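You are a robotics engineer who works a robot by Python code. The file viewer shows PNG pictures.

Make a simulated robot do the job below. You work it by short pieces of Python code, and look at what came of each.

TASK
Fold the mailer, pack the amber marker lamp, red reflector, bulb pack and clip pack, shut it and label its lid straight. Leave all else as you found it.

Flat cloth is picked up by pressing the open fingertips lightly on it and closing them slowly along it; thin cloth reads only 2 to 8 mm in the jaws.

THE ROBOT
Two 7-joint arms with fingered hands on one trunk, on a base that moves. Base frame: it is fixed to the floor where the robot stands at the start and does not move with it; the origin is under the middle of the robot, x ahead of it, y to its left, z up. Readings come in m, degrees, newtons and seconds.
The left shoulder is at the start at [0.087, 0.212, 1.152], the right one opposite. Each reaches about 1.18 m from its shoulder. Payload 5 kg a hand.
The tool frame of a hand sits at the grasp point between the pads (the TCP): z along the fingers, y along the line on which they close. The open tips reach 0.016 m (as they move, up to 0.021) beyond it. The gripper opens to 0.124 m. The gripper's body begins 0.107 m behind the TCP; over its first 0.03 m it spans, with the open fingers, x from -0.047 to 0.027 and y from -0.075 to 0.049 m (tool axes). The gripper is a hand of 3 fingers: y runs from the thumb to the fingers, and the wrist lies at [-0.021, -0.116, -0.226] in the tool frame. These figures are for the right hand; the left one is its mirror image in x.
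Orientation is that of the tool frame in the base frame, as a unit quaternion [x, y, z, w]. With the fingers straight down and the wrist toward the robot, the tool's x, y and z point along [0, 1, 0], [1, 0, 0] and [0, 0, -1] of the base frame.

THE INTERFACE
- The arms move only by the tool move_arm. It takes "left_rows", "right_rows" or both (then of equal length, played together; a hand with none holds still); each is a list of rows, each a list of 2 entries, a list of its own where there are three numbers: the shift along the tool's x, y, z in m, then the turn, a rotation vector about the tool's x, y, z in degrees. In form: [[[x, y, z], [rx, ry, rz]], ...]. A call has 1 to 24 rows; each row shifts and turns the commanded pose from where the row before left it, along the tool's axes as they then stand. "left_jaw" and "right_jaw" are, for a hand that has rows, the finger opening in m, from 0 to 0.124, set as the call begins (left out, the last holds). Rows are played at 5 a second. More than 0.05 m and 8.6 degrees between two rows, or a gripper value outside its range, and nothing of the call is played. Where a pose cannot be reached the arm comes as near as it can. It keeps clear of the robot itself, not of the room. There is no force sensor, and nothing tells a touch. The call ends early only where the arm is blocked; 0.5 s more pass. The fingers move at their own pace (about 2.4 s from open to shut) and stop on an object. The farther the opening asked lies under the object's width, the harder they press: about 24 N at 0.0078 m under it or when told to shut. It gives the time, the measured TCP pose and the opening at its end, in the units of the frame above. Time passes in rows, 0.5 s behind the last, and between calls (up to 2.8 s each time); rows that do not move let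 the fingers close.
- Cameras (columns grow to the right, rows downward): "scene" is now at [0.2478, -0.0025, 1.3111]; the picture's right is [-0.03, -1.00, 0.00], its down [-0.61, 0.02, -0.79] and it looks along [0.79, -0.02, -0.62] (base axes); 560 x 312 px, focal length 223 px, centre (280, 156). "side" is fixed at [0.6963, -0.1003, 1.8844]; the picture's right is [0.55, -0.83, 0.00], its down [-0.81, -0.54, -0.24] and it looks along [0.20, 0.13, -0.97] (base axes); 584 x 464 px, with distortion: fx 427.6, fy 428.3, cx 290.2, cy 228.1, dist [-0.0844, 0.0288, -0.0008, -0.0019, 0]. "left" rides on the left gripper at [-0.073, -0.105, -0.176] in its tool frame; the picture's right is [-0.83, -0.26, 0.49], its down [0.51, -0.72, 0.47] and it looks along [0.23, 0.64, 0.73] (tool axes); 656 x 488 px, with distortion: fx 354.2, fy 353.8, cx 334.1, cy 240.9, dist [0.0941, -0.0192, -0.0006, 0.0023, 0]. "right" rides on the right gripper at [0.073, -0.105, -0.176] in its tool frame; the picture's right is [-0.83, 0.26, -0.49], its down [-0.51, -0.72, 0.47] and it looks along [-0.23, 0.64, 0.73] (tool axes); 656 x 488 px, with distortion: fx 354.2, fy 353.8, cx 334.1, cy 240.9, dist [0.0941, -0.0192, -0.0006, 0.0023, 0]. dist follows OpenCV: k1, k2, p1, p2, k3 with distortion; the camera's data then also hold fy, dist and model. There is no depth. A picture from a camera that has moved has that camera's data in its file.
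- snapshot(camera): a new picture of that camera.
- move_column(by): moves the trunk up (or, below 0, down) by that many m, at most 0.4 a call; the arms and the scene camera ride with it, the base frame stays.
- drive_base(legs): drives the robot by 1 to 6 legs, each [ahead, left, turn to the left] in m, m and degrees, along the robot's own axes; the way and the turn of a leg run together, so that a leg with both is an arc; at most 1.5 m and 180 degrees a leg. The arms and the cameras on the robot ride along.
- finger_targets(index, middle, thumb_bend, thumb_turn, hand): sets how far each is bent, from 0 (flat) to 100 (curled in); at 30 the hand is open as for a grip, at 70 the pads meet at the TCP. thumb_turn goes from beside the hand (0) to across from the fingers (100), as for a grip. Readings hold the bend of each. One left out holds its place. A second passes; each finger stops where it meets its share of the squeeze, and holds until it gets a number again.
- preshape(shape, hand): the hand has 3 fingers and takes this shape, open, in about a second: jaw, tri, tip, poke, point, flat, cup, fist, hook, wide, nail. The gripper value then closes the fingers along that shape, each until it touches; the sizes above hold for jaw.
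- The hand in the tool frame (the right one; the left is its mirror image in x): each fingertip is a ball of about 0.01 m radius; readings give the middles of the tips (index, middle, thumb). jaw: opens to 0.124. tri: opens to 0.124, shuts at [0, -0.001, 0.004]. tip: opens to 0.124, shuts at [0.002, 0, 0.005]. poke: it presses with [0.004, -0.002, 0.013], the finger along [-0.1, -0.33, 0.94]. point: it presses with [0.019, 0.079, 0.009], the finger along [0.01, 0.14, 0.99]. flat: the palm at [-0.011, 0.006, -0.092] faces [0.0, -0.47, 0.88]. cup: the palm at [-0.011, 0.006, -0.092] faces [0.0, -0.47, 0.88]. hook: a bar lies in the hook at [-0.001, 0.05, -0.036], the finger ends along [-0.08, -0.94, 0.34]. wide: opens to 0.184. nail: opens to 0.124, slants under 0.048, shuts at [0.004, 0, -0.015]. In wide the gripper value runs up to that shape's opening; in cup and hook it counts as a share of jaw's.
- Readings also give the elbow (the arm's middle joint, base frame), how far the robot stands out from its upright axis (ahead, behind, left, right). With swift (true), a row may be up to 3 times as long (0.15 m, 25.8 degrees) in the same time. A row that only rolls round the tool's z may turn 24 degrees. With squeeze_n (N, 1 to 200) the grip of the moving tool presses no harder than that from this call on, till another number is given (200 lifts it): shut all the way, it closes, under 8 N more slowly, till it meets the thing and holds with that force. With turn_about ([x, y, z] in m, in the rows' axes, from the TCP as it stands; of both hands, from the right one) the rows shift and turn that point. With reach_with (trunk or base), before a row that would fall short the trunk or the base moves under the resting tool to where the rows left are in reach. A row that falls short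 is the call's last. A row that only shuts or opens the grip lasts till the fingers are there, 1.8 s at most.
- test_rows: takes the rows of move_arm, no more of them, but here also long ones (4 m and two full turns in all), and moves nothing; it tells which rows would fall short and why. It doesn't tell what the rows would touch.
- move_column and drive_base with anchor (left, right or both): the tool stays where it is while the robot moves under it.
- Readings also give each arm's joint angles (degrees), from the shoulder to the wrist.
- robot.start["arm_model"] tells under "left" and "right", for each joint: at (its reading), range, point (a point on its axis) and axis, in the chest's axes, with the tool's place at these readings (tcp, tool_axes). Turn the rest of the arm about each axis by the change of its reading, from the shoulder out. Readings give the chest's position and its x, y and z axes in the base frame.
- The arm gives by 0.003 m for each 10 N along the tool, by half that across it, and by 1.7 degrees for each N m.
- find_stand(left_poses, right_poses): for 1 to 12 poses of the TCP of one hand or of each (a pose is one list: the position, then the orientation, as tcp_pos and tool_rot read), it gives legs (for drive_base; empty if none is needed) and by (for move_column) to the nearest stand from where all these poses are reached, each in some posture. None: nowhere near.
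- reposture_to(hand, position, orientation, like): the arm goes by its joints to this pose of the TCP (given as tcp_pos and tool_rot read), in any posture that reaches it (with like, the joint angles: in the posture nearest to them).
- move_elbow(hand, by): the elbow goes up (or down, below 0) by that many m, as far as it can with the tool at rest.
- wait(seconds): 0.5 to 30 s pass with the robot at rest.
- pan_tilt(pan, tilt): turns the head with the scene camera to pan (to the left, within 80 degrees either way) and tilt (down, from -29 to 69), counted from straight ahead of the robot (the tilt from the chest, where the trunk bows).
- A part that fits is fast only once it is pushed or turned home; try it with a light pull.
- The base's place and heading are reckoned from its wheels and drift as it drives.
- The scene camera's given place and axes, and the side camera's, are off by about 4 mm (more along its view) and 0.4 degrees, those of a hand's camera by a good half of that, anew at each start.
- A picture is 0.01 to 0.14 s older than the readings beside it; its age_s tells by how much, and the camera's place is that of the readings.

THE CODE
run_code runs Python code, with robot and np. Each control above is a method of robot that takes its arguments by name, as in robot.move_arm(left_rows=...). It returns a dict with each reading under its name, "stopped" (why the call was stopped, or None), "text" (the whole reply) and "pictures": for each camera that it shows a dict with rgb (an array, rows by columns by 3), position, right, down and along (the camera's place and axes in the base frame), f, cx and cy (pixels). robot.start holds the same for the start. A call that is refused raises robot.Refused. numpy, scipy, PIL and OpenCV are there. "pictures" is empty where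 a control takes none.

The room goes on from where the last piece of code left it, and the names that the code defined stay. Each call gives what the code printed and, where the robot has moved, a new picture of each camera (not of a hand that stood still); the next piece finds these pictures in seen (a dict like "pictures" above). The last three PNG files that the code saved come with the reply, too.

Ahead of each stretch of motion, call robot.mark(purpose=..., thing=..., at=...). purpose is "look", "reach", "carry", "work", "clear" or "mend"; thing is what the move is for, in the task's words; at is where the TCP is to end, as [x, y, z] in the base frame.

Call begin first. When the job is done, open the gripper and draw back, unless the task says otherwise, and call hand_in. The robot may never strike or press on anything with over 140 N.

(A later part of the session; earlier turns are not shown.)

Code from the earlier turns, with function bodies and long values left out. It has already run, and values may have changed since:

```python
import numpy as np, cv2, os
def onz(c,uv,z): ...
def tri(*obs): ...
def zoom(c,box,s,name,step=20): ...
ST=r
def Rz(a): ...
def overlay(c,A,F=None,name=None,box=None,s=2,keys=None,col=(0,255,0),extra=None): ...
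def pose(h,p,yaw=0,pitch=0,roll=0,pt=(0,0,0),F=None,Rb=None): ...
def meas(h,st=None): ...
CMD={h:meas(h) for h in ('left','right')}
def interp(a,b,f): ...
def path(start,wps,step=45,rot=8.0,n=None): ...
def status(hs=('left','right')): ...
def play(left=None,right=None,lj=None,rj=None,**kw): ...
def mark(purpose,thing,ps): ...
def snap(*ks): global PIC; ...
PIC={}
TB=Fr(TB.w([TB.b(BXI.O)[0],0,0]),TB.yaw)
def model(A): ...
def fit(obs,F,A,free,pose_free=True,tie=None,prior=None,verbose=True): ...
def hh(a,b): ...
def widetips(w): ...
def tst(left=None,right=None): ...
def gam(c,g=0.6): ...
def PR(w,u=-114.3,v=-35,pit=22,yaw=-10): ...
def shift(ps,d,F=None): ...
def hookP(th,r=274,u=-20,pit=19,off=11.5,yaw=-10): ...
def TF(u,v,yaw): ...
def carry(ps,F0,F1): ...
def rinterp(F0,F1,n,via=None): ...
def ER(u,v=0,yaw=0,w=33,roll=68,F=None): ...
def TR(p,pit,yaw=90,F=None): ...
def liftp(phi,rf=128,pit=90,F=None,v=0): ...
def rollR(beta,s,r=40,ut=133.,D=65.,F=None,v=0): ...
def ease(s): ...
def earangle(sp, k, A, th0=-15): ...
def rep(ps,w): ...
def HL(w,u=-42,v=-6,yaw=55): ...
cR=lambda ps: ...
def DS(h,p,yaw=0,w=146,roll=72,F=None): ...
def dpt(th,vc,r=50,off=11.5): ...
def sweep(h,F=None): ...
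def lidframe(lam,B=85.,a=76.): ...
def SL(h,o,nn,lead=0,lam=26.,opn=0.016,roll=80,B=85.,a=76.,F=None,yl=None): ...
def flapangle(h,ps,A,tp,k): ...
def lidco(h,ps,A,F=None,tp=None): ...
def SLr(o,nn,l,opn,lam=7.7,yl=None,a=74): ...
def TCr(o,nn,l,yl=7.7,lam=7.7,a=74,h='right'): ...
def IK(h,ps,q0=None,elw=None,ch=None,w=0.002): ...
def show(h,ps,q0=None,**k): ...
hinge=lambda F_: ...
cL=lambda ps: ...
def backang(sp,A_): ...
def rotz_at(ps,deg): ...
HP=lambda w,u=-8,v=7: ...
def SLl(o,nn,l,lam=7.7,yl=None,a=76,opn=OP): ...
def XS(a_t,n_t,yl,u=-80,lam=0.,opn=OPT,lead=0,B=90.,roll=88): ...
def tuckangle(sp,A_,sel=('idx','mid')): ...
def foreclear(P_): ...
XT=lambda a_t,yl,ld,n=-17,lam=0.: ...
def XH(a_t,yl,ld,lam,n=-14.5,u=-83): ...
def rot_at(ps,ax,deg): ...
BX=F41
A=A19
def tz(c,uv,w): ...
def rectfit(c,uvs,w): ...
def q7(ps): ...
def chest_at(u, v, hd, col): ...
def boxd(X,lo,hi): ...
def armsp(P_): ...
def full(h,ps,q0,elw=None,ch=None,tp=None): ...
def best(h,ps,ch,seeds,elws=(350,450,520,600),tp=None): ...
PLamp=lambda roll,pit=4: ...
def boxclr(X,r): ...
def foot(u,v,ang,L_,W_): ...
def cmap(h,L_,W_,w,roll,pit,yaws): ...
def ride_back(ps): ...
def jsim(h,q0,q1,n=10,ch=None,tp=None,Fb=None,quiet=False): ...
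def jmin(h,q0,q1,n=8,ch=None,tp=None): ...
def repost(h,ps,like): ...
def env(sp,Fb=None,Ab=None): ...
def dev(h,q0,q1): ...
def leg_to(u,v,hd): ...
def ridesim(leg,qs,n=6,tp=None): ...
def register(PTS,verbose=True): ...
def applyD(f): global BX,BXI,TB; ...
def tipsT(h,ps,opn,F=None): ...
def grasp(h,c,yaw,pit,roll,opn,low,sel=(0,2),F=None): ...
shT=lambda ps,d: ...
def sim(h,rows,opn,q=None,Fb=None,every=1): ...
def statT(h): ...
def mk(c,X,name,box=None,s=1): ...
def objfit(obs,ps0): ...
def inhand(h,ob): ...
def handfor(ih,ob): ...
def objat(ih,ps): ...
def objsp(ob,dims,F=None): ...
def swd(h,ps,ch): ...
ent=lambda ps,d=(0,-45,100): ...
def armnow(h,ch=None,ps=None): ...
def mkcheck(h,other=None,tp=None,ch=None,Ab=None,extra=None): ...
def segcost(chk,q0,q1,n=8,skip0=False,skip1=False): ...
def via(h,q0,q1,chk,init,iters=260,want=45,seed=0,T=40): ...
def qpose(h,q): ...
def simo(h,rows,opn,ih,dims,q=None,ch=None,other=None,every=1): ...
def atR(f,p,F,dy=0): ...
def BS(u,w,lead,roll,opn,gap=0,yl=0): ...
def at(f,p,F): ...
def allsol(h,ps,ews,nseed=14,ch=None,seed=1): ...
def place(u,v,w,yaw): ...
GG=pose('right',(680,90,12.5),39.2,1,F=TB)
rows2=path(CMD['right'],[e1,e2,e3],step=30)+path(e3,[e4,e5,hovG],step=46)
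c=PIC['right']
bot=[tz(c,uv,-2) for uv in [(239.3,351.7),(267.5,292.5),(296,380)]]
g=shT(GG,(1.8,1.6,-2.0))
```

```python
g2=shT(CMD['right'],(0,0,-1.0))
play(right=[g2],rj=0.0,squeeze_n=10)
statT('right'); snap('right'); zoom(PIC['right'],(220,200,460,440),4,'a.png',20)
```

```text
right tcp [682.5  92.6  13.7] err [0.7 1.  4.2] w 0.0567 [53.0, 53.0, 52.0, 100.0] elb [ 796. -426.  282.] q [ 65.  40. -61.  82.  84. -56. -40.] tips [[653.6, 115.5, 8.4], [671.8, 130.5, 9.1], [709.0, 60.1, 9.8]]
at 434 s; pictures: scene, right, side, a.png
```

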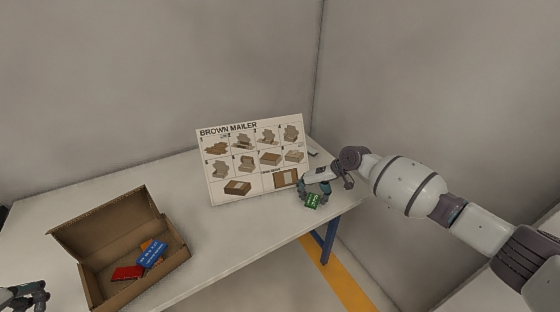

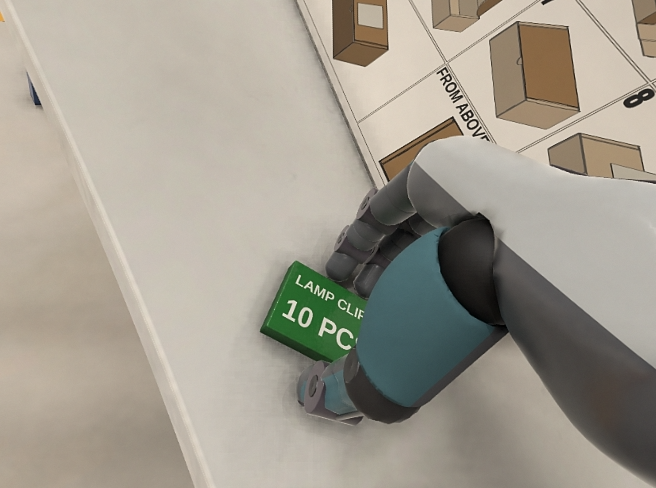

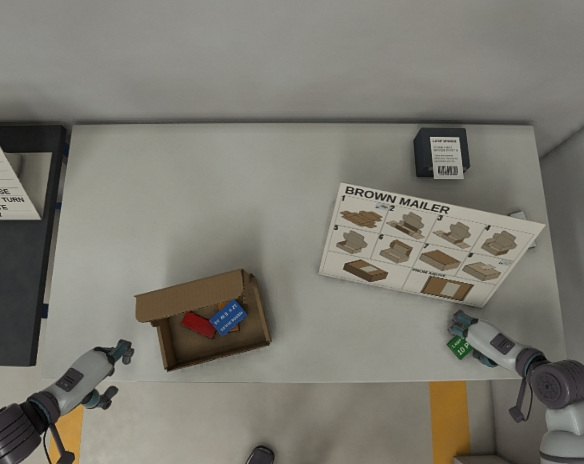

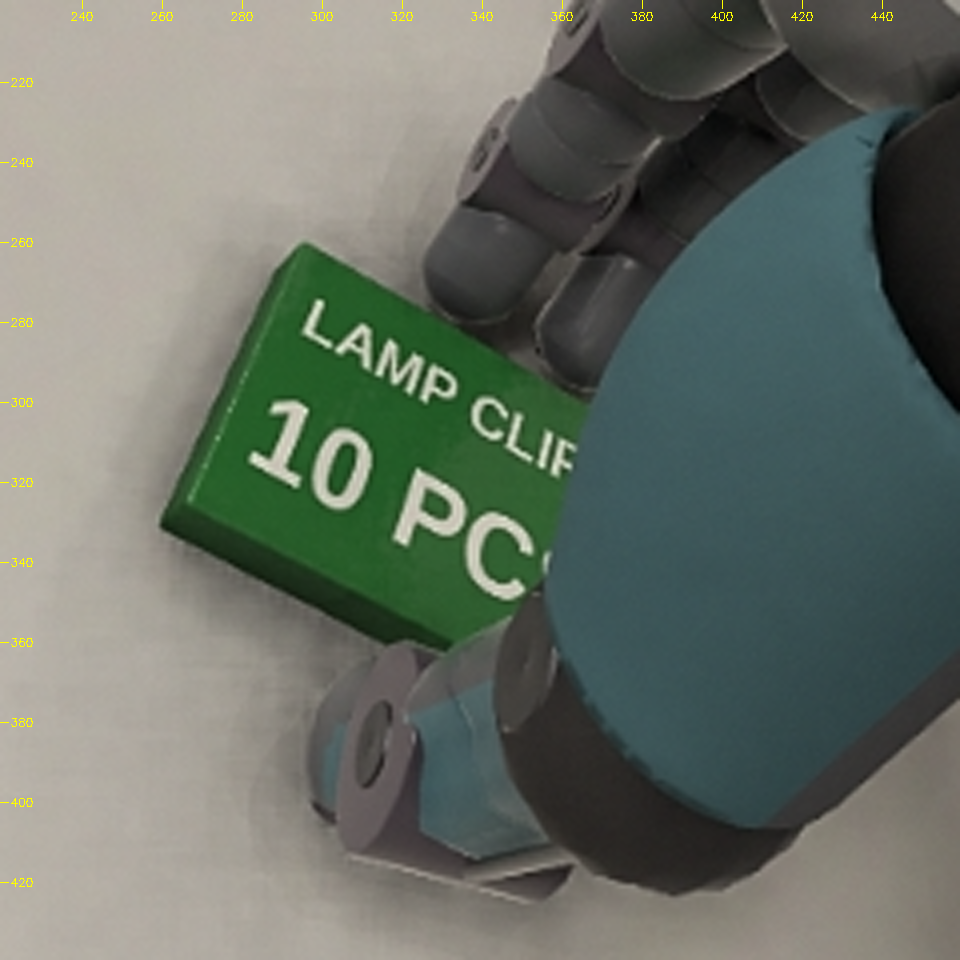

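```python
g3=shT(CMD['right'],(0,0,2.0))
play(right=[g3,g3,g3],rj=0.0,squeeze_n=16)
statT('right'); snap('right'); zoom(PIC['right'],(220,200,460,440),4,'a.png',20)
```

```text
right tcp [683.2  93.   14.5] err [1.4 1.4 3. ] w 0.0379 [61.0, 60.0, 55.0, 100.0] elb [ 798. -427.  279.] q [ 65.  40. -61.  82.  84. -56. -40.] tips [[662.0, 105.5, 9.9], [680.0, 122.4, 10.0], [708.1, 62.9, 10.2]]
at 435 s; pictures: scene, right, side, a.png
```

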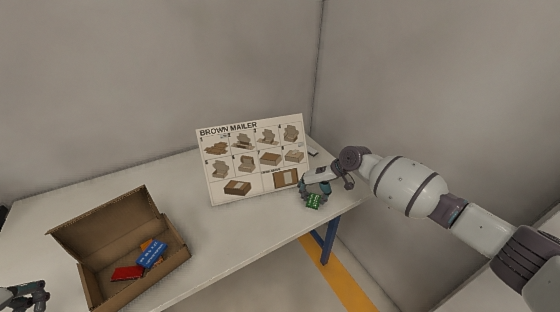

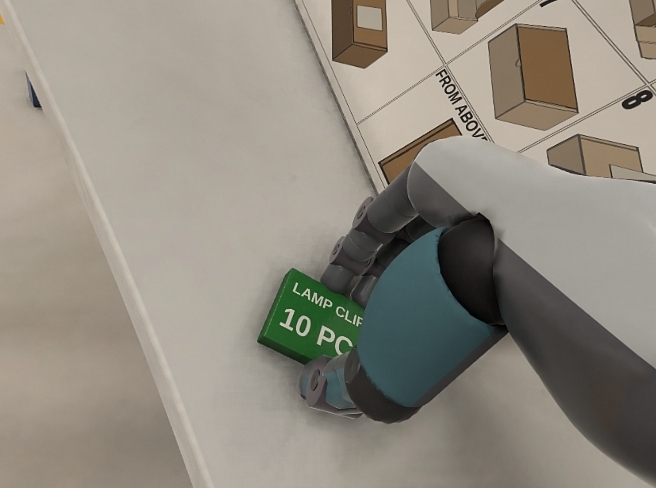

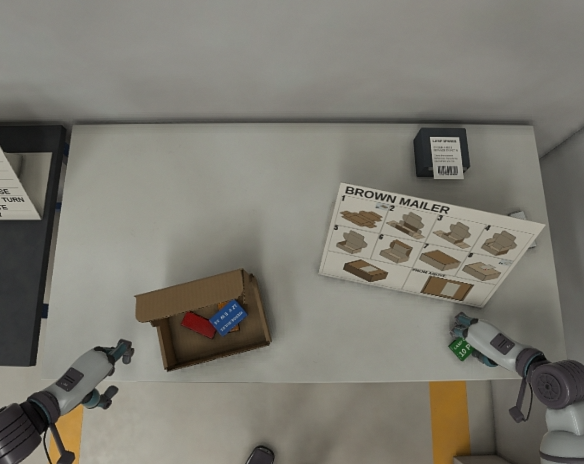

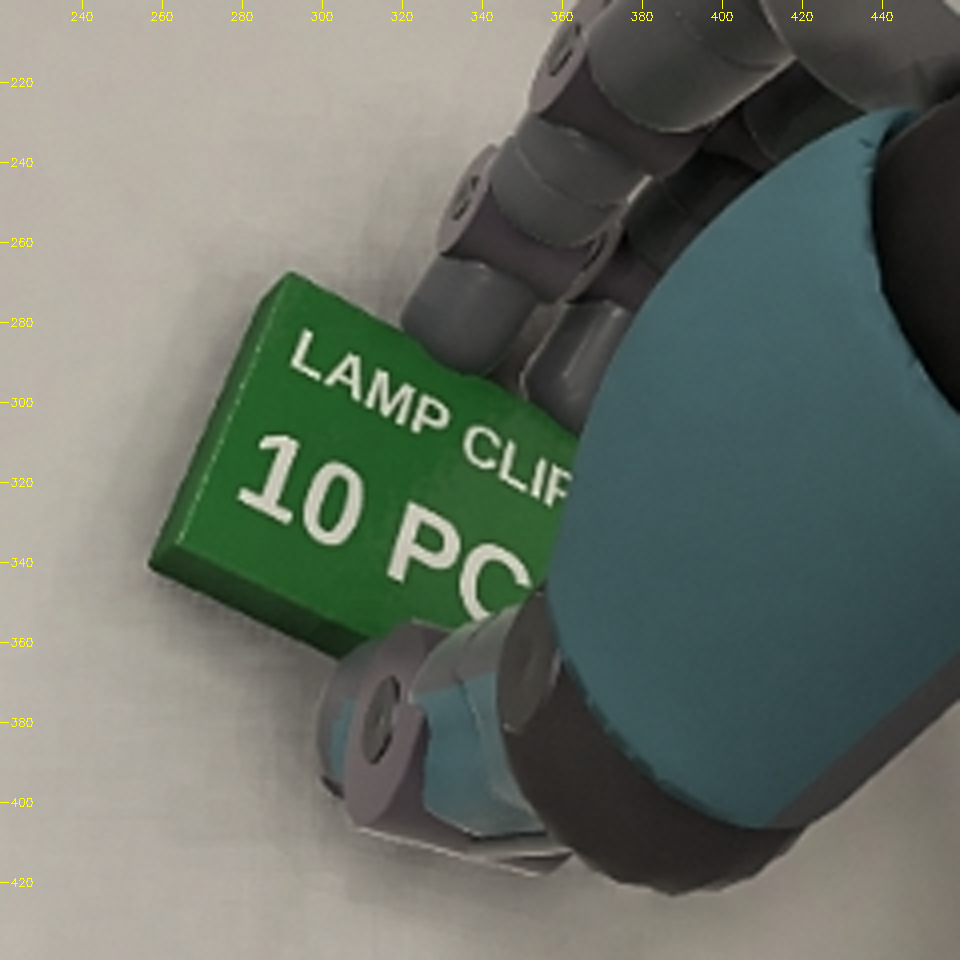

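```python
c=PIC['right']
a_,b_=tz(c,(292,267),8.5),tz(c,(262.5,334.5),8.5); e_=tz(c,(364,308.5),8.5)
d=(e_-a_)[:2]; d/=np.linalg.norm(d); ang=np.degrees(np.arctan2(d[1],d[0])); ctr=(a_+b_)[:2]/2+34.6*d
print(a_.round(1),b_.round(1),ang,ctr)
obG=(TB.w(np.r_[ctr,-2]),TB.R@Rz(ang)); ihG=inhand('right',obG); dG=(69,47,10.5); print(ihG[0]*1000)
def placeG(u,v,w,yaw): return handfor(ihG,(BX.w((u,v,w)),BX.R@Rz(yaw)))
mark('carry','clip pack',placeG(-40,0,9,25))
l1=shT(CMD['right'],(0,0,23))
play(right=path(CMD['right'],[l1],step=8))
statT('right'); snap('right'); zoom(PIC['right'],(220,200,460,440),4,'a.png',20)
```

```text
[644.3  83.7   8.5] [673.9  47.7   8.5] 39.066170431696946 [685.965   87.4815]
[ 1.3571 -6.2288 16.4182]
right tcp [680.4  92.5  33.7] err [-1.4  0.9 -0.8] w 0.0375 [61.0, 60.0, 57.0, 100.0] elb [ 798. -428.  286.] q [ 66.  40. -60.  84.  84. -57. -39.] tips [[659.1, 105.1, 29.2], [677.2, 121.9, 29.3], [704.6, 63.3, 28.6]]
at 436 s; pictures: scene, right, side, a.png
```

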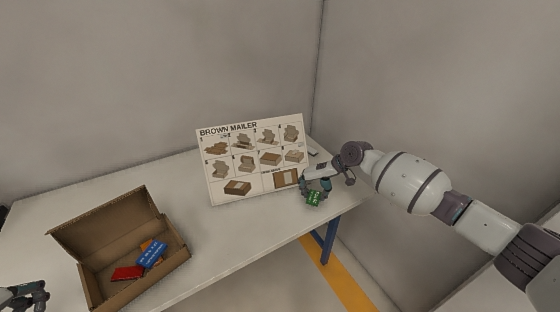

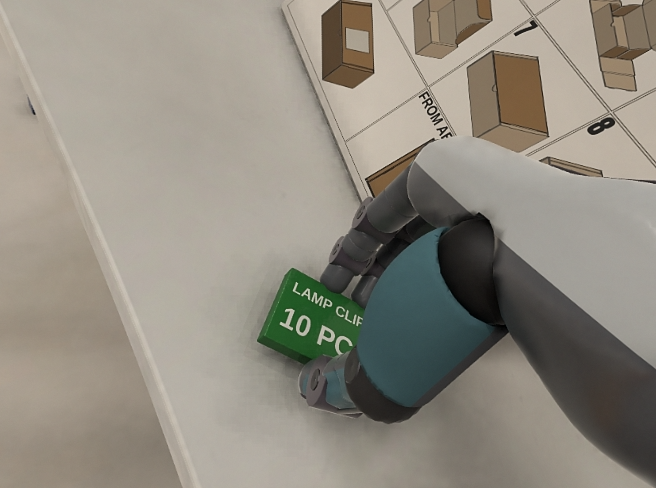

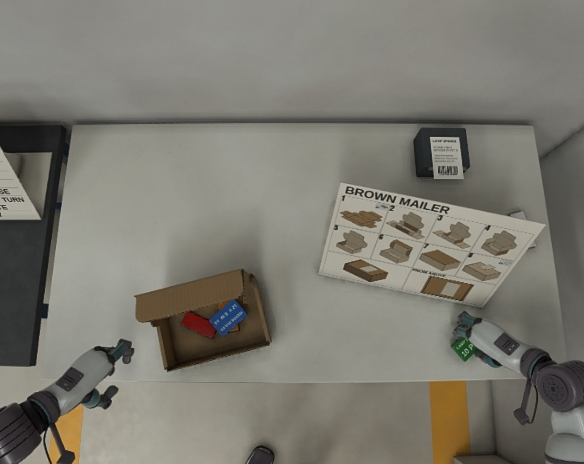

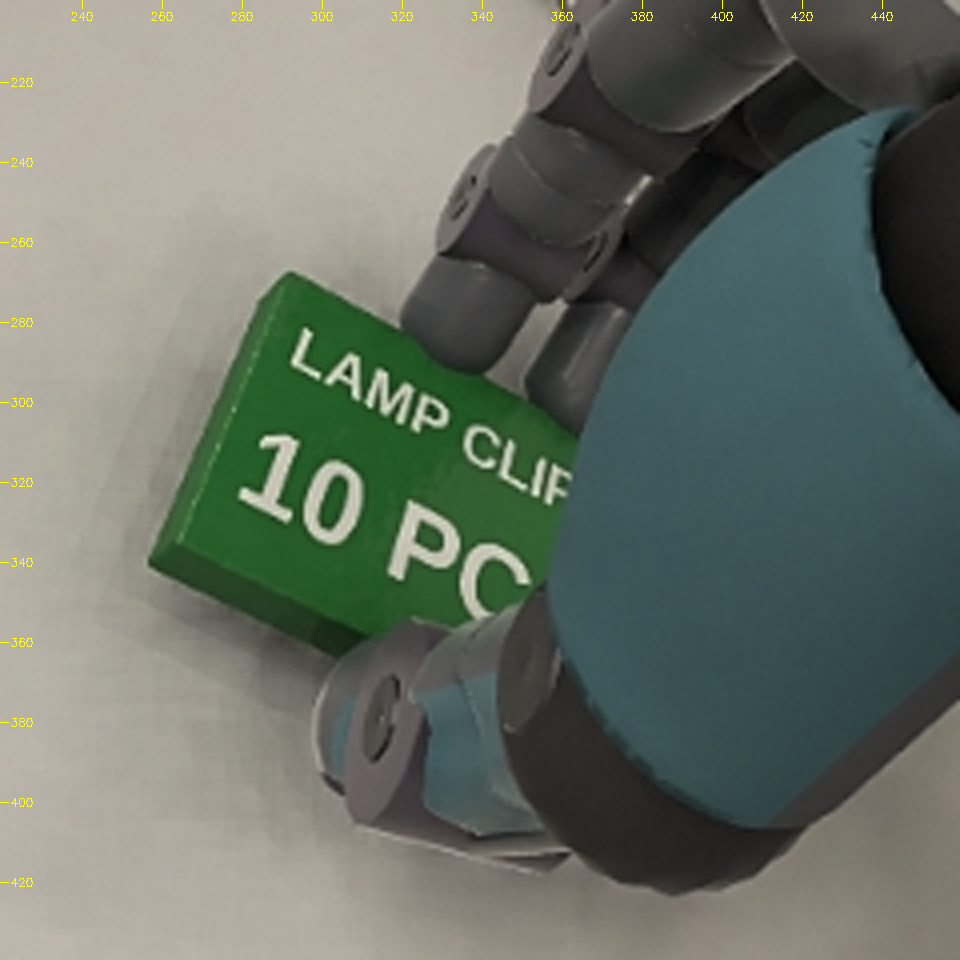

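```python
snap('left','scene','side')
cL_=PIC['left']; zoom(cL_,(330,60,560,260),4,'b.png',20)
for yaw in (12,18,25):
  for (u,v) in ((-47,-3),(-47,-8),(-46,-12)):
    ps=placeG(u,v,9,yaw); q,e,P_,sp=full('right',ps,[66,-10,-77,80,40,-60,12],None,None,np.array(widetips(0.056)))
    f=foot(u,v,yaw,69,47); a=np.array([np.cos(np.radians(yaw)),np.sin(np.radians(yaw))])
    gap=min((np.array(p)-[u,v])@a for p in [(-9,4),(13.5,-41)])-34.6
    print(yaw,u,v,BX.b(ps[0]).round(0),q.round(0),round(e),env(sp)['box'],'foot u',f[:,0].min().round(),'v',f[:,1].min().round(),'gap',gap.round(1))
```

```text
12 -47 -3 [-47.   3.  26.] [ 59. -10. -78.  85.  23. -69.  32.] 0 (11, 'mid1') foot u -86.0 v -33.0 gap 4.0
12 -47 -8 [-47.  -2.  26.] [ 59.  -9. -79.  86.  22. -69.  32.] 0 (12, 'th1') foot u -86.0 v -38.0 gap 5.1
12 -46 -12 [-46.  -6.  26.] [ 59.  -9. -79.  87.  22. -69.  32.] 0 (8, 'th1') foot u -85.0 v -42.0 gap 4.9
18 -47 -3 [-48.   3.  26.] [ 61.  -9. -79.  85.  28. -66.  26.] 0 (11, 'mid1') foot u -87.0 v -36.0 gap 3.7
18 -47 -8 [-48.  -2.  26.] [ 60.  -9. -79.  86.  28. -66.  26.] 0 (11, 'palm') foot u -87.0 v -41.0 gap 5.2
18 -46 -12 [-47.  -6.  26.] [ 60.  -8. -79.  86.  27. -66.  26.] 0 (9, 'th1') foot u -86.0 v -45.0 gap 5.5
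25 -47 -3 [-48.   3.  26.] [ 62.  -9. -80.  84.  34. -63.  18.] 0 (8, 'palm') foot u -88.0 v -39.0 gap 2.8
25 -47 -8 [-48.  -2.  26.] [ 62.  -8. -80.  84.  34. -63.  19.] 0 (7, 'palm') foot u -88.0 v -44.0 gap 4.9
25 -46 -12 [-47.  -6.  26.] [ 62.  -8. -80.  85.  34. -63.  19.] 0 (8, 'palm') foot u -87.0 v -48.0 gap 5.7
at 436 s; pictures: b.png
```

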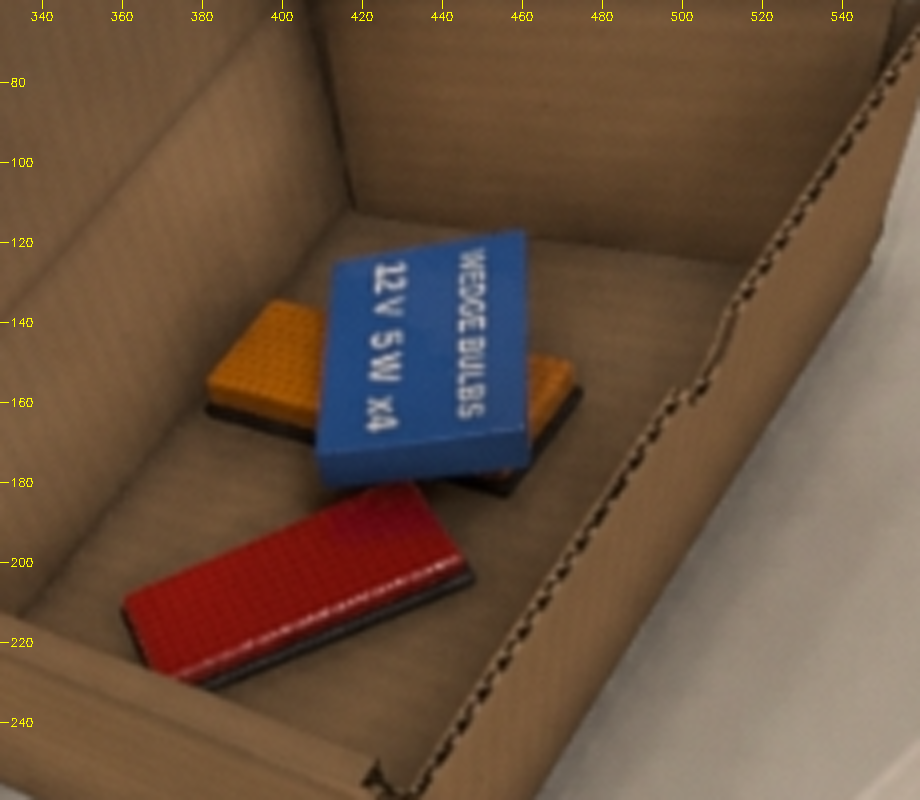

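```python
l2=shT(l1,(-50,-8,35)); l3=pose('right',(320,55,120),36,1,F=TB)
w3=placeG(10,-66,102,16); w4=placeG(-30,-36,90,14); w4b=placeG(-42,-14,62,14); w5=placeG(-47,-6,36,14)
rows3=path(CMD['right'],[l2,l3,w3],step=44)+path(w3,[w4,w4b,w5],step=28)
q=simo('right',rows3,0.045,ihG,dG); print(tst(right=rows3),len(rows3))
```

```text
[647.  86.  59.] [66, 41, -61, 90, 81, -58, -32] 0 el [ 804. -431.  292.] box (384, 'idx1') card 81 pil 56 obj 398 80
[608.  81.  73.] [66, 41, -61, 95, 77, -58, -26] 0 el [ 803. -429.  291.] box (346, 'idx1') card 99 pil 57 obj 359 99
[565.  77.  80.] [66, 40, -62, 99, 73, -58, -19] 0 el [ 797. -423.  286.] box (305, 'idx1') card 114 pil 63 obj 317 113
[523.  74.  87.] [66, 38, -63, 103, 68, -59, -12] 0 el [ 789. -413.  279.] box (265, 'idx1') card 128 pil 71 obj 276 128
[480.  70.  94.] [66, 36, -64, 106, 64, -61, -6] 0 el [ 779. -400.  271.] box (225, 'idx1') card 143 pil 81 obj 234 143
[438.  66. 101.] [65, 33, -65, 109, 59, -62, 0] 0 el [ 766. -385.  263.] box (186, 'idx2') card 157 pil 94 obj 193 157
[396.  62. 108.] [65, 30, -66, 111, 55, -65, 5] 0 el [ 750. -367.  254.] box (147, 'idx2') card 172 pil 111 obj 153 172
[353.  58. 115.] [65, 27, -67, 113, 51, -67, 10] 0 el [ 731. -348.  245.] box (110, 'idx2') card 186 pil 132 obj 115 187
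[311.  56. 120.] [65, 23, -68, 114, 48, -70, 15] 0 el [ 708. -326.  236.] box (77, 'idx3') card 198 pil 159 obj 81 199
[268.  63. 120.] [65, 18, -69, 113, 44, -72, 19] 0 el [ 679. -302.  227.] box (44, 'idx3') card 202 pil 195 obj 50 201
[226.  70. 119.] [65, 14, -71, 111, 40, -74, 22] 0 el [ 647. -279.  220.] box (30, 'idx3') card 213 pil 232 obj 29 209
[183.  76. 119.] [65, 9, -72, 109, 37, -75, 25] 0 el [ 612. -257.  215.] box (32, 'idx3') card 232 pil 272 obj 25 224
[141.  83. 119.] [64, 4, -74, 106, 34, -76, 28] 0 el [ 577. -238.  212.] box (36, 'th3') card 256 pil 312 obj 26 246
[ 98.  89. 119.] [64, -1, -75, 103, 31, -77, 30] 0 el [ 539. -222.  212.] box (29, 'th3') card 284 pil 353 obj 26 273
[ 77.  98. 113.] [64, -3, -76, 100, 30, -77, 32] 0 el [ 519. -214.  211.] box (23, 'th3') card 294 pil 374 obj 20 283
[ 56. 107. 108.] [64, -6, -76, 97, 28, -77, 33] 0 el [ 498. -208.  212.] box (22, 'th3') card 306 pil 393 obj 19 294
[ 44. 118.  93.] [63, -8, -77, 94, 28, -75, 32] 0 el [ 484. -205.  210.] box (22, 'th3') card 309 pil 405 obj 25 295
[ 34. 128.  74.] [63, -9, -78, 90, 27, -72, 32] 0 el [ 472. -205.  208.] box (17, 'palm') card 309 pil 414 obj 30 295
[ 28. 133.  53.] [62, -9, -79, 87, 26, -70, 31] 0 el [ 465. -208.  203.] box (14, 'palm') card 309 pil 419 obj 25 293
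every row is in reach 19
at 436 s; pictures: scene, side
```

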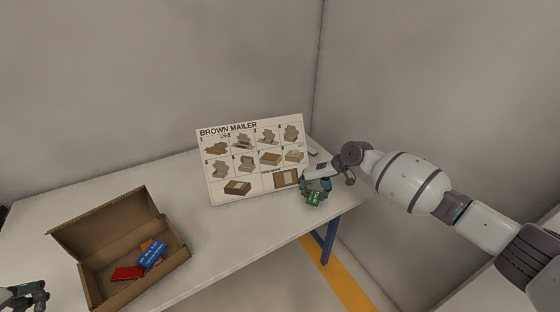

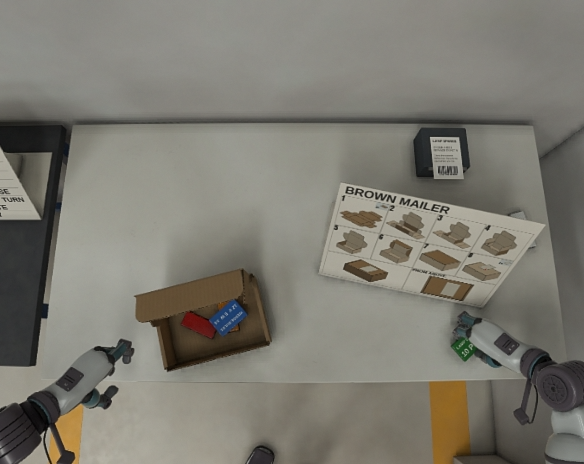

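```python
_,_,_,spL=full('left',CMD['left'],ST['left_joint angles'])
_,_,_,spR=full('right',w5,q); dist=hh(spR,spL); print(dist)
assert dist[0]>30
rows3=[interp(CMD['right'],rows3[0],0.4)]+rows3
play(right=rows3)
status(['right']); snap('left','right'); zoom(PIC['right'],(200,180,480,460),3,'a.png',20); zoom(PIC['left'],(300,100,530,300),4,'b.png',20)
```

```text
(86, 'palm', 'idx1')
right tcp [-46.   -2.6  52.1] err [ 1.2 -2.7 -0.4] [-0.1  0.   0.1] w 0.0378 wide [61.0, 61.0, 57.0, 100.0] elb [ 330. -412.  260.] q [ 71.  -8. -88.  88.  33. -65.  41.]
   tips [[-60.9, 17.2, 47.4], [-37.2, 24.2, 46.7], [-35.3, -38.9, 47.6]]
at 440 s; pictures: scene, right, side, a.png, b.png
```

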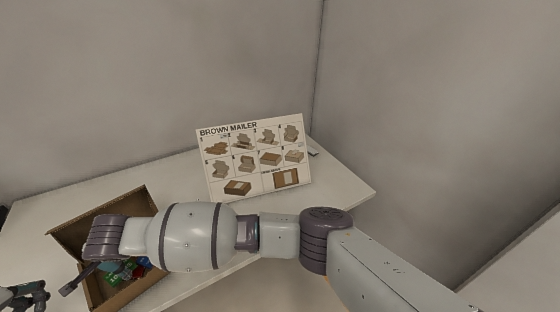

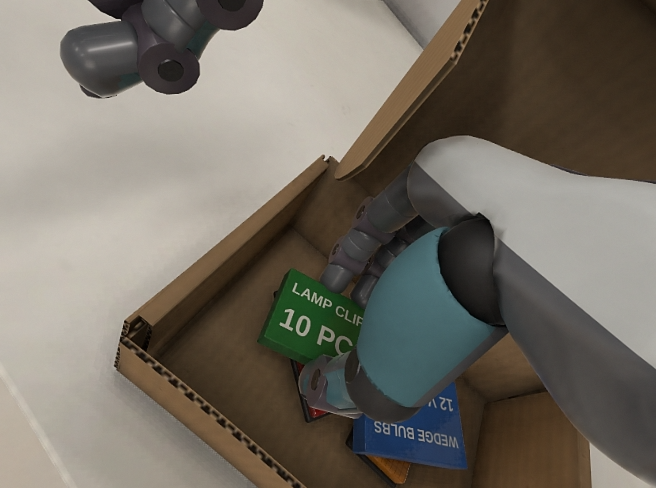

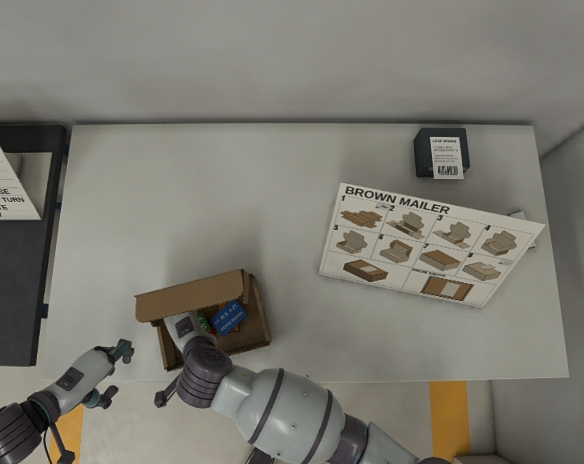

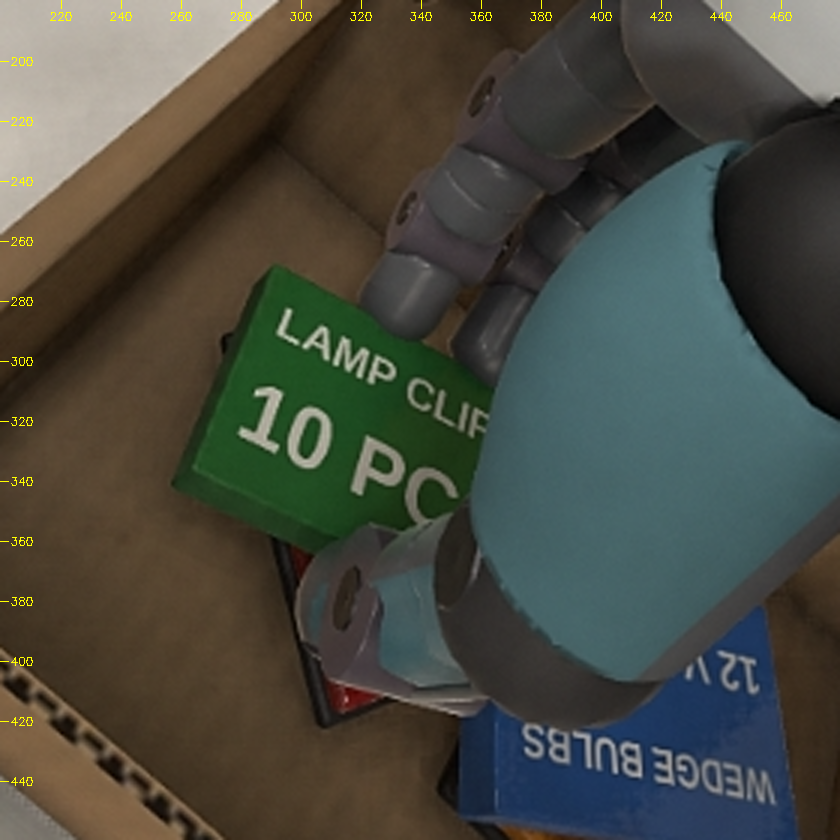

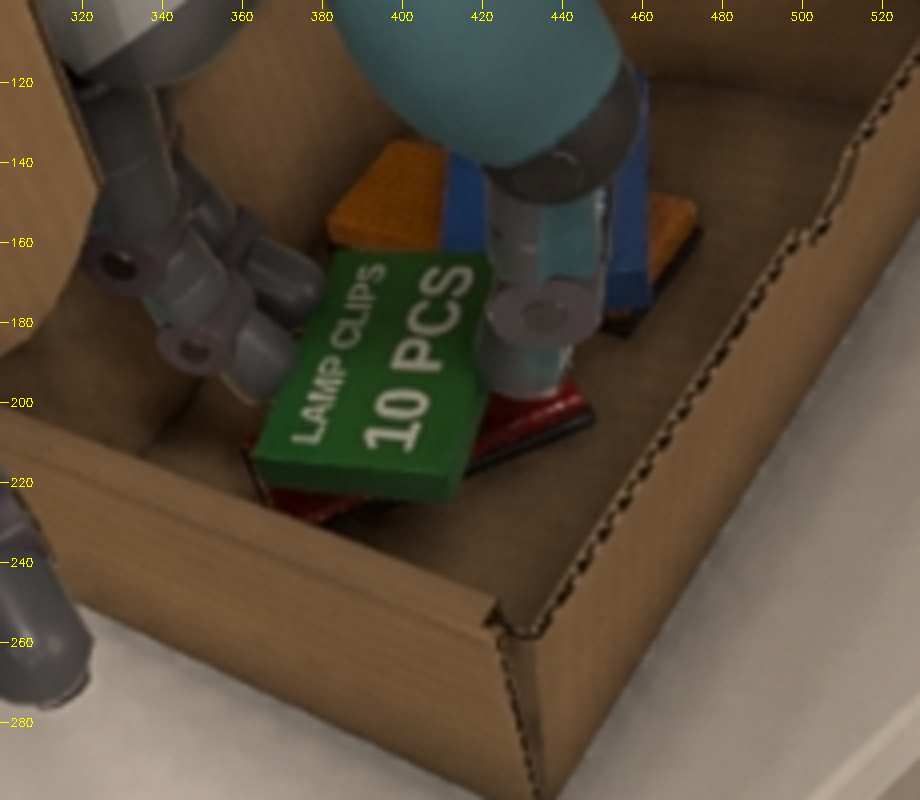

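```python
cR_=PIC['right']; cL_=PIC['left']
for nm,a,b in [('g topA',(291.3,267.7),(362.5,213)),('g topB',(263.5,335),(411.5,216.7)),('g botB',(256.7,341),(412,225)),('blue top FL',(363.5,451),(461,166.5)),('blue bot FL',(352,451.5),(461.5,176)),('red bot',(307,421.7),(447.5,204))]:
    X,res=tri((cR_,a),(cL_,b)); print(nm,BX.b(X).round(1),np.round(np.array(res)*1000,1))
bz=lambda c,uv,w: BX.b(onz(c,uv,BX.O[2]+w/1000)).round(1)
print('green far corner',bz(cL_,(382.5,162),45),'blue BL top (earlier picture)',bz(cL_,(408.3,172.8),27),'red',[bz(cL_,p,8) for p in [(360.5,211),(429,179),(444,197)]])
```

```text
g topA [-83.9  12.2  39.4] [0.1 0.1]
g topB [-71.1 -35.8  41.7] [0.7 0.7]
g botB [-70.7 -34.   27.3] [0.3 0.3]
blue top FL [ 21.6 -36.3  17.4] [0.1 0.1]
blue bot FL [ 22.5 -35.5   2.4] [0.4 0.4]
red bot [ -8.1 -34.9 -10.8] [0.1 0.1]
green far corner [-20.3  28.   45. ] blue BL top (earlier picture) [-11.    5.4  27. ] red [array([-64.2,  38.8,   8. ]), array([ 3.3, -8.7,  8. ]), array([-14.6, -35.8,   8. ])]
at 440 s; pictures: none, as the robot has not moved
```

```python
print('R: blue FL top',bz(cR_,(363.5,451),27),'bot',bz(cR_,(352,451.5),14.5),'red bot',bz(cR_,(307,421.7),0),bz(cR_,(273.3,292),0),'lamp bot FL',bz(cR_,(345.7,443.5),0))
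print('L: blue FL top',bz(cL_,(461,166.5),27),'red bot',bz(cL_,(447.5,204),0),'lamp FL',bz(cL_,(456,183.5),0))
ob=objat(ihG,meas('right')); X=BX.b(ob[0]+np.array([[a*34.6,b*23.5,10.5] for a,b in ((-1,1),(-1,-1),(1,-1),(1,1))])@ob[1].T/1000); print(X.round(1))
for w in (42,44,46,48): print(w,'L',bz(cL_,(362.5,213),w),bz(cL_,(411.5,216.7),w),bz(cL_,(382.5,162),w),'R',bz(cR_,(291.3,267.7),w),bz(cR_,(263.5,335),w))
```

```text
R: blue FL top [ 16.5 -40.1  27. ] bot [ 16.4 -39.8  14.5] red bot [-11.8 -38.9   0. ] [-81.   13.9   0. ] lamp bot FL [ 17.6 -33.1   0. ]
L: blue FL top [ 12.9 -41.2  27. ] red bot [-16.  -39.7   0. ] lamp FL [ 12.8 -34.4   0. ]
[[-85.1   5.6  46.1]
 [-73.7 -40.   46.2]
 [ -6.5 -23.1  46.1]
 [-18.   22.5  46. ]]
42 L [-85.4  10.2  42. ] [-71.4 -36.7  42. ] [-17.8  30.4  42. ] R [-83.9  10.5  42. ] [-71.2 -35.2  42. ]
44 L [-86.6   8.8  44. ] [-72.7 -37.8  44. ] [-19.5  28.8  44. ] R [-84.    9.1  44. ] [-71.4 -36.1  44. ]
46 L [-87.7   7.3  46. ] [-73.9 -38.9  46. ] [-21.2  27.2  46. ] R [-84.    7.6  46. ] [-71.6 -37.   46. ]
48 L [-88.9   5.9  48. ] [-75.2 -39.9  48. ] [-22.8  25.6  48. ] R [-84.1   6.2  48. ] [-71.8 -38.   48. ]
at 440 s; pictures: none, as the robot has not moved
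```

```python
pd=shift(CMD['right'],(-0.5,4.0,-27.5))
play(right=[interp(CMD['right'],pd,f) for f in (0.5,0.85,1.0)])
status(['right'])
mark('clear','clip pack',shift(pd,(20,-60,95)))
play(right=[pd,pd],rj=0.056,squeeze_n=200)
status(['right']); snap('left','right'); zoom(PIC['left'],(300,100,530,300),4,'b.png',20)
```

```text
right tcp [-46.7   2.4  27.1] err [ 0.9 -1.7  2.1] [0.1 0.3 0.1] w 0.0381 wide [61.0, 61.0, 57.0, 100.0] elb [ 323. -414.  251.] q [ 70.  -9. -89.  85.  31. -62.  40.]
   tips [[-60.4, 22.4, 23.3], [-37.9, 29.2, 21.8], [-36.8, -34.7, 22.1]]
right tcp [-47.6   3.7  24. ] err [ 0.  -0.4 -1. ] [-0.1  0.  -0. ] w 0.0563 wide [53.0, 52.0, 51.0, 100.0] elb [ 321. -414.  248.] q [ 70.  -9. -89.  85.  31. -62.  40.]
   tips [[-64.3, 37.0, 19.3], [-42.3, 44.5, 19.9], [-38.1, -34.1, 19.2]]
at 444 s; pictures: scene, right, side, b.png
```

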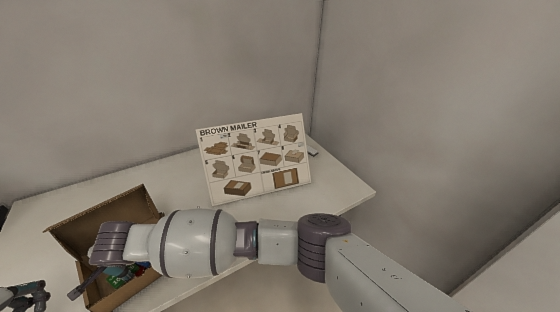

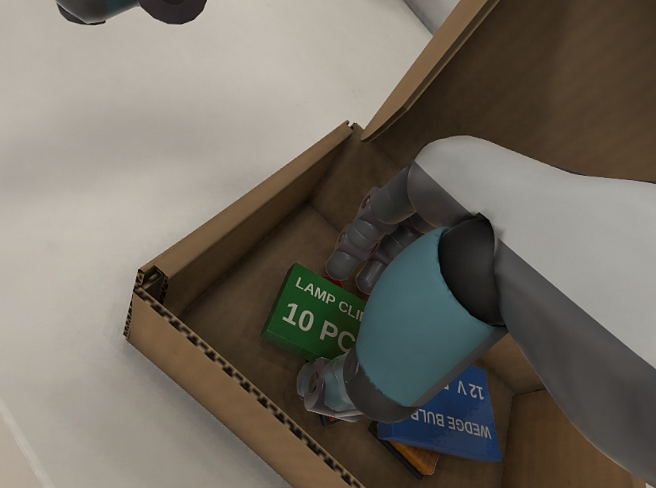

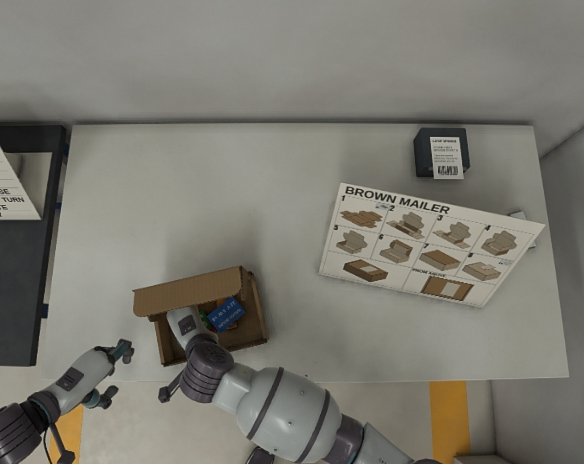

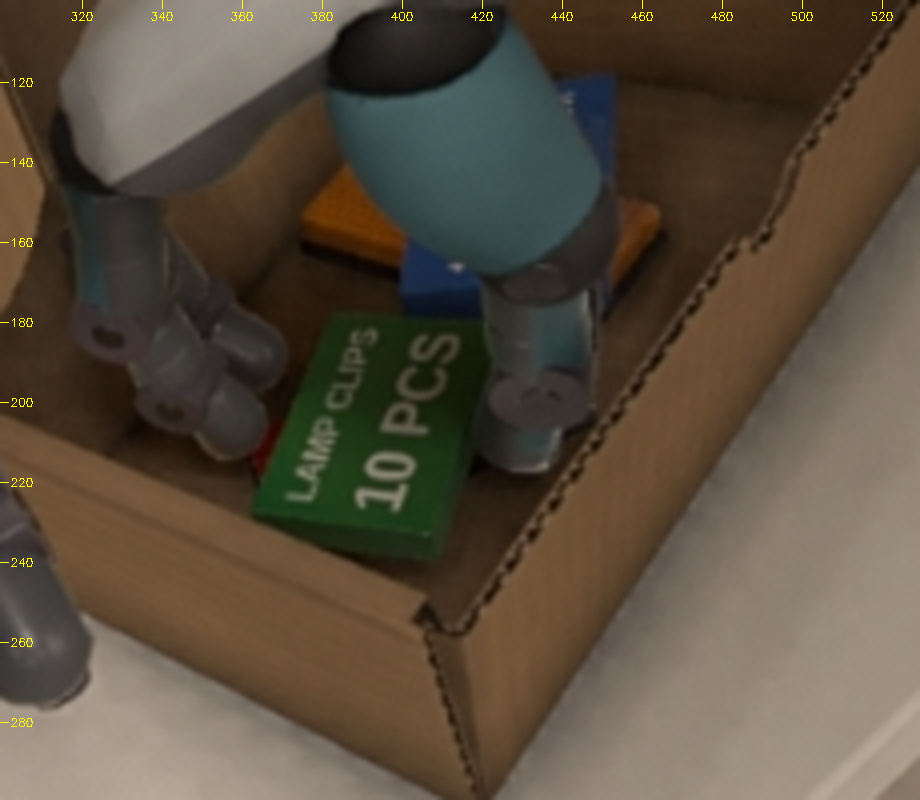

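```python
snap()
```

```text
at 444 s; pictures: none, as the robot has not moved
```

```python
overlay(PIC['left'],A,name='a.png',box=(170,0,600,330),s=2.5)
overlay(PIC['side'],A,name='b.png',box=(120,250,290,385),s=6)
for k,(T,poly) in model(A).items(): print(k,np.round(poly,1).tolist())
```

```text
base [[-121, -77], [121, -77], [121, 77], [-121, 77]]
F [[-117.5, 0.0], [117.5, 0.0], [117.5, 76.0], [-117.5, 76.0]]
B [[-117.5, 0.0], [117.5, 0.0], [117.5, 76.5], [-117.5, 76.5]]
L [[-110.3, 0.0], [110.3, 0.0], [110.3, 148.8], [-110.3, 148.8]]
T [[-105.0, 0.0], [105.0, 0.0], [105.0, 52.0], [100.0, 65.0], [87.0, 70.5], [-87.0, 70.5], [-100.0, 65.0], [-105.0, 52.0]]
eBR [[-3.0, 0.0], [-3.5, 72.0], [-59.0, 72.0], [-71.5, 47.0], [-74.5, 0.0]]
eFR [[3.0, 0.0], [3.5, 72.0], [59.0, 72.0], [71.5, 47.0], [74.5, 0.0]]
dR [[-3.0, 0.0], [-9.0, 22.0], [-30.0, 47.0], [-66.0, 66.7], [-119.0, 66.7], [-143.0, 0.0]]
oR [[-77.0, 0.0], [77.0, 0.0], [77.0, 76.5], [-77.0, 76.5]]
sR [[-74, 0], [74, 0], [74, 8], [-74, 8]]
iR [[-73.5, 0.0], [73.5, 0.0], [70.5, 73.7], [53.5, 73.7], [53.5, 77.2], [27.5, 77.2], [27.5, 73.7], [-27.5, 73.7], [-27.5, 77.2], [-53.5, 77.2], [-53.5, 73.7], [-70.5, 73.7]]
slotR0 [[112.0, -25.0], [116.5, -25.0], [116.5, -57.0], [112.0, -57.0]]
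slotR1 [[112.0, 25.0], [116.5, 25.0], [116.5, 57.0], [112.0, 57.0]]
eBL [[3.0, 0.0], [3.5, 72.0], [59.0, 72.0], [71.5, 47.0], [74.5, 0.0]]
eFL [[-3.0, 0.0], [-3.5, 72.0], [-59.0, 72.0], [-71.5, 47.0], [-74.5, 0.0]]
dL [[3.0, 0.0], [9.0, 22.0], [30.0, 47.0], [66.0, 66.7], [119.0, 66.7], [143.0, 0.0]]
oL [[-77.0, 0.0], [77.0, 0.0], [77.0, 76.5], [-77.0, 76.5]]
sL [[-74, 0], [74, 0], [74, 8], [-74, 8]]
iL [[-73.5, 0.0], [73.5, 0.0], [70.5, 73.7], [53.5, 73.7], [53.5, 77.2], [27.5, 77.2], [27.5, 73.7], [-27.5, 73.7], [-27.5, 77.2], [-53.5, 77.2], [-53.5, 73.7], [-70.5, 73.7]]
slotL0 [[-112.0, -25.0], [-116.5, -25.0], [-116.5, -57.0], [-112.0, -57.0]]
slotL1 [[-112.0, 25.0], [-116.5, 25.0], [-116.5, 57.0], [-112.0, 57.0]]
at 444 s; pictures: a.png, b.png
```

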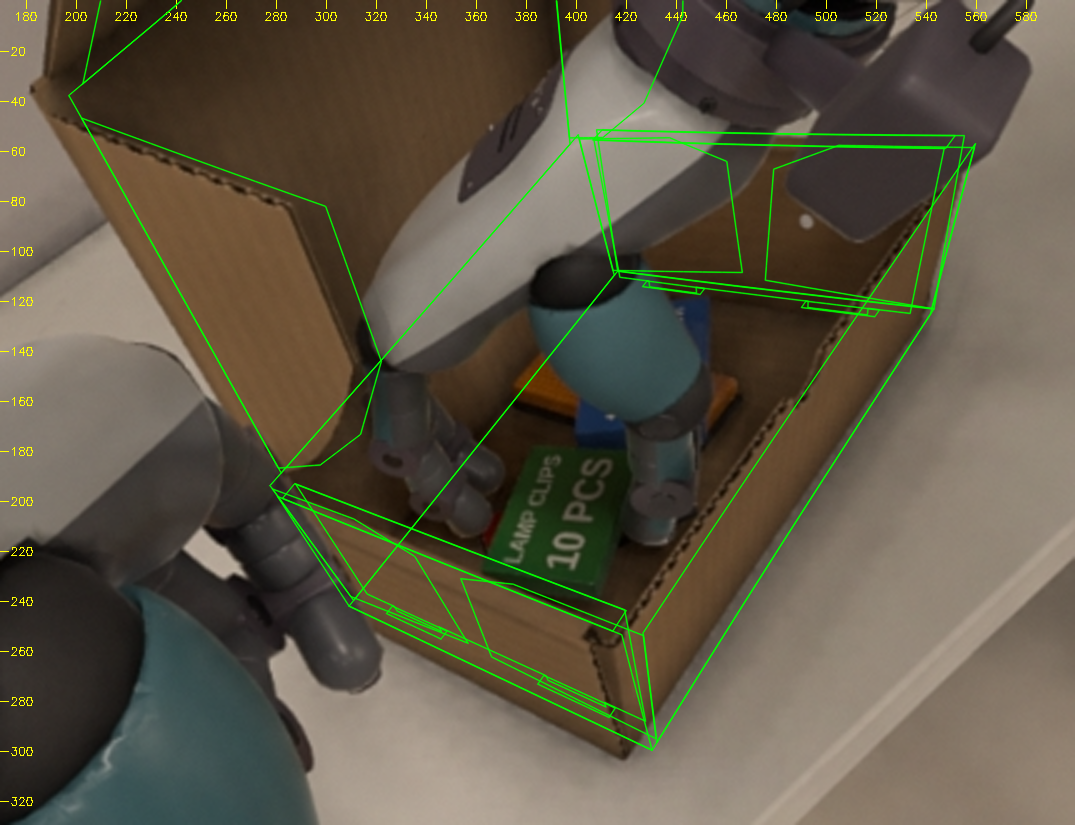

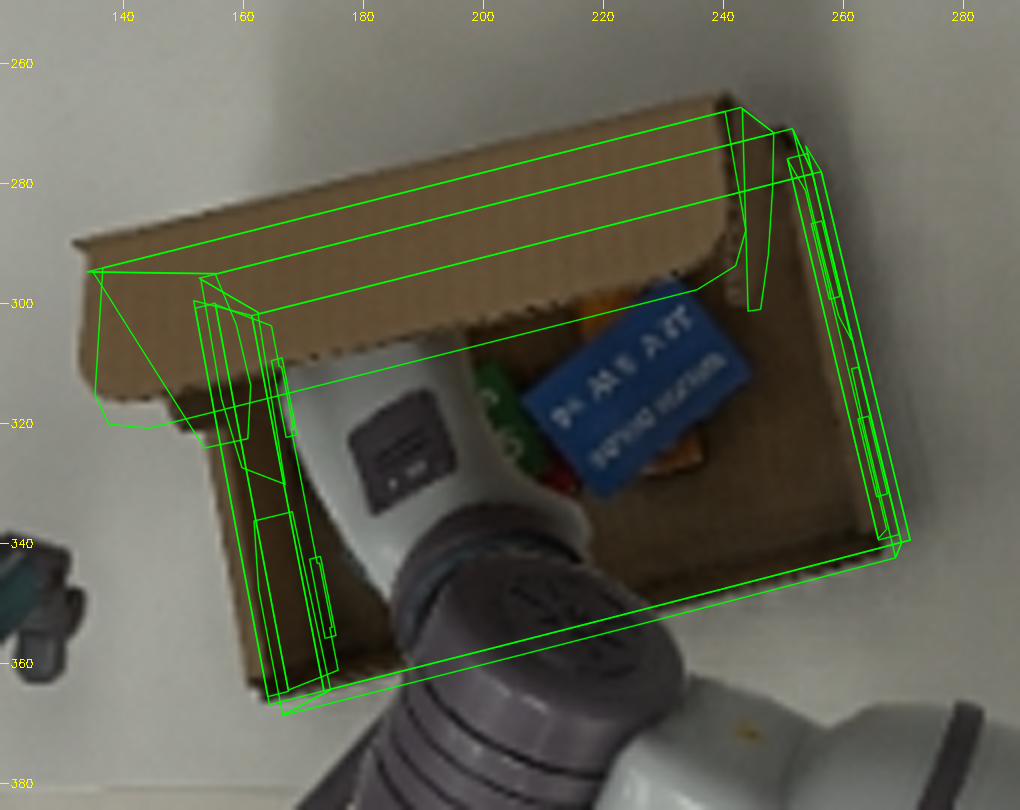

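```python
cL_,cS,cR_=PIC['left'],PIC['side'],PIC['right']
obs=[(cL_,(182.3,35),'L',(-110.3,148.8)),(cL_,(420,303),'base',(-121,-77)),(cL_,(285.5,81.5),'dL',(119,66.7)),(cS,(131.5,290),'L',(-110.3,148.8)),(cS,(240.5,265.2),'L',(110.3,148.8)),(cS,(163.3,366.3),'F',(-117.5,76)),(cR_,(126,339),'base',(-121,-77)),(cR_,(349,121.5),'oL',(77,76.5))]
F2,A2=fit(obs,BX,A,['L'])
overlay(cR_,A2,F2,name='a.png',box=(100,0,560,488),s=2)
bz2=lambda c,uv,w: F2.b(onz(c,uv,BX.O[2]+w/1000)).round(1)
for w in (17,19): print('green L',bz2(cL_,(362.5,227.5),w),bz2(cL_,(408,233.5),w),bz2(cL_,(382.5,177.5),w),'R',bz2(cR_,(295.5,262.5),w),bz2(cR_,(267.5,329),w))
```

```text
dpose [-2.9  3.  -1.9] {'L': 9.2} res [  2.3   1.1   1.1   1.5   1.6 105.5   5.    2. ]
green L [-85.  11.  17.] [-71.2 -36.1  17. ] [-16.6  32.8  17. ] R [-82.1  11.2  17. ] [-68.4 -34.3  17. ]
green L [-85.9   9.6  19. ] [-72.3 -37.1  19. ] [-18.1  31.2  19. ] R [-82.1   9.7  19. ] [-68.5 -35.3  19. ]
at 444 s; pictures: a.png
```

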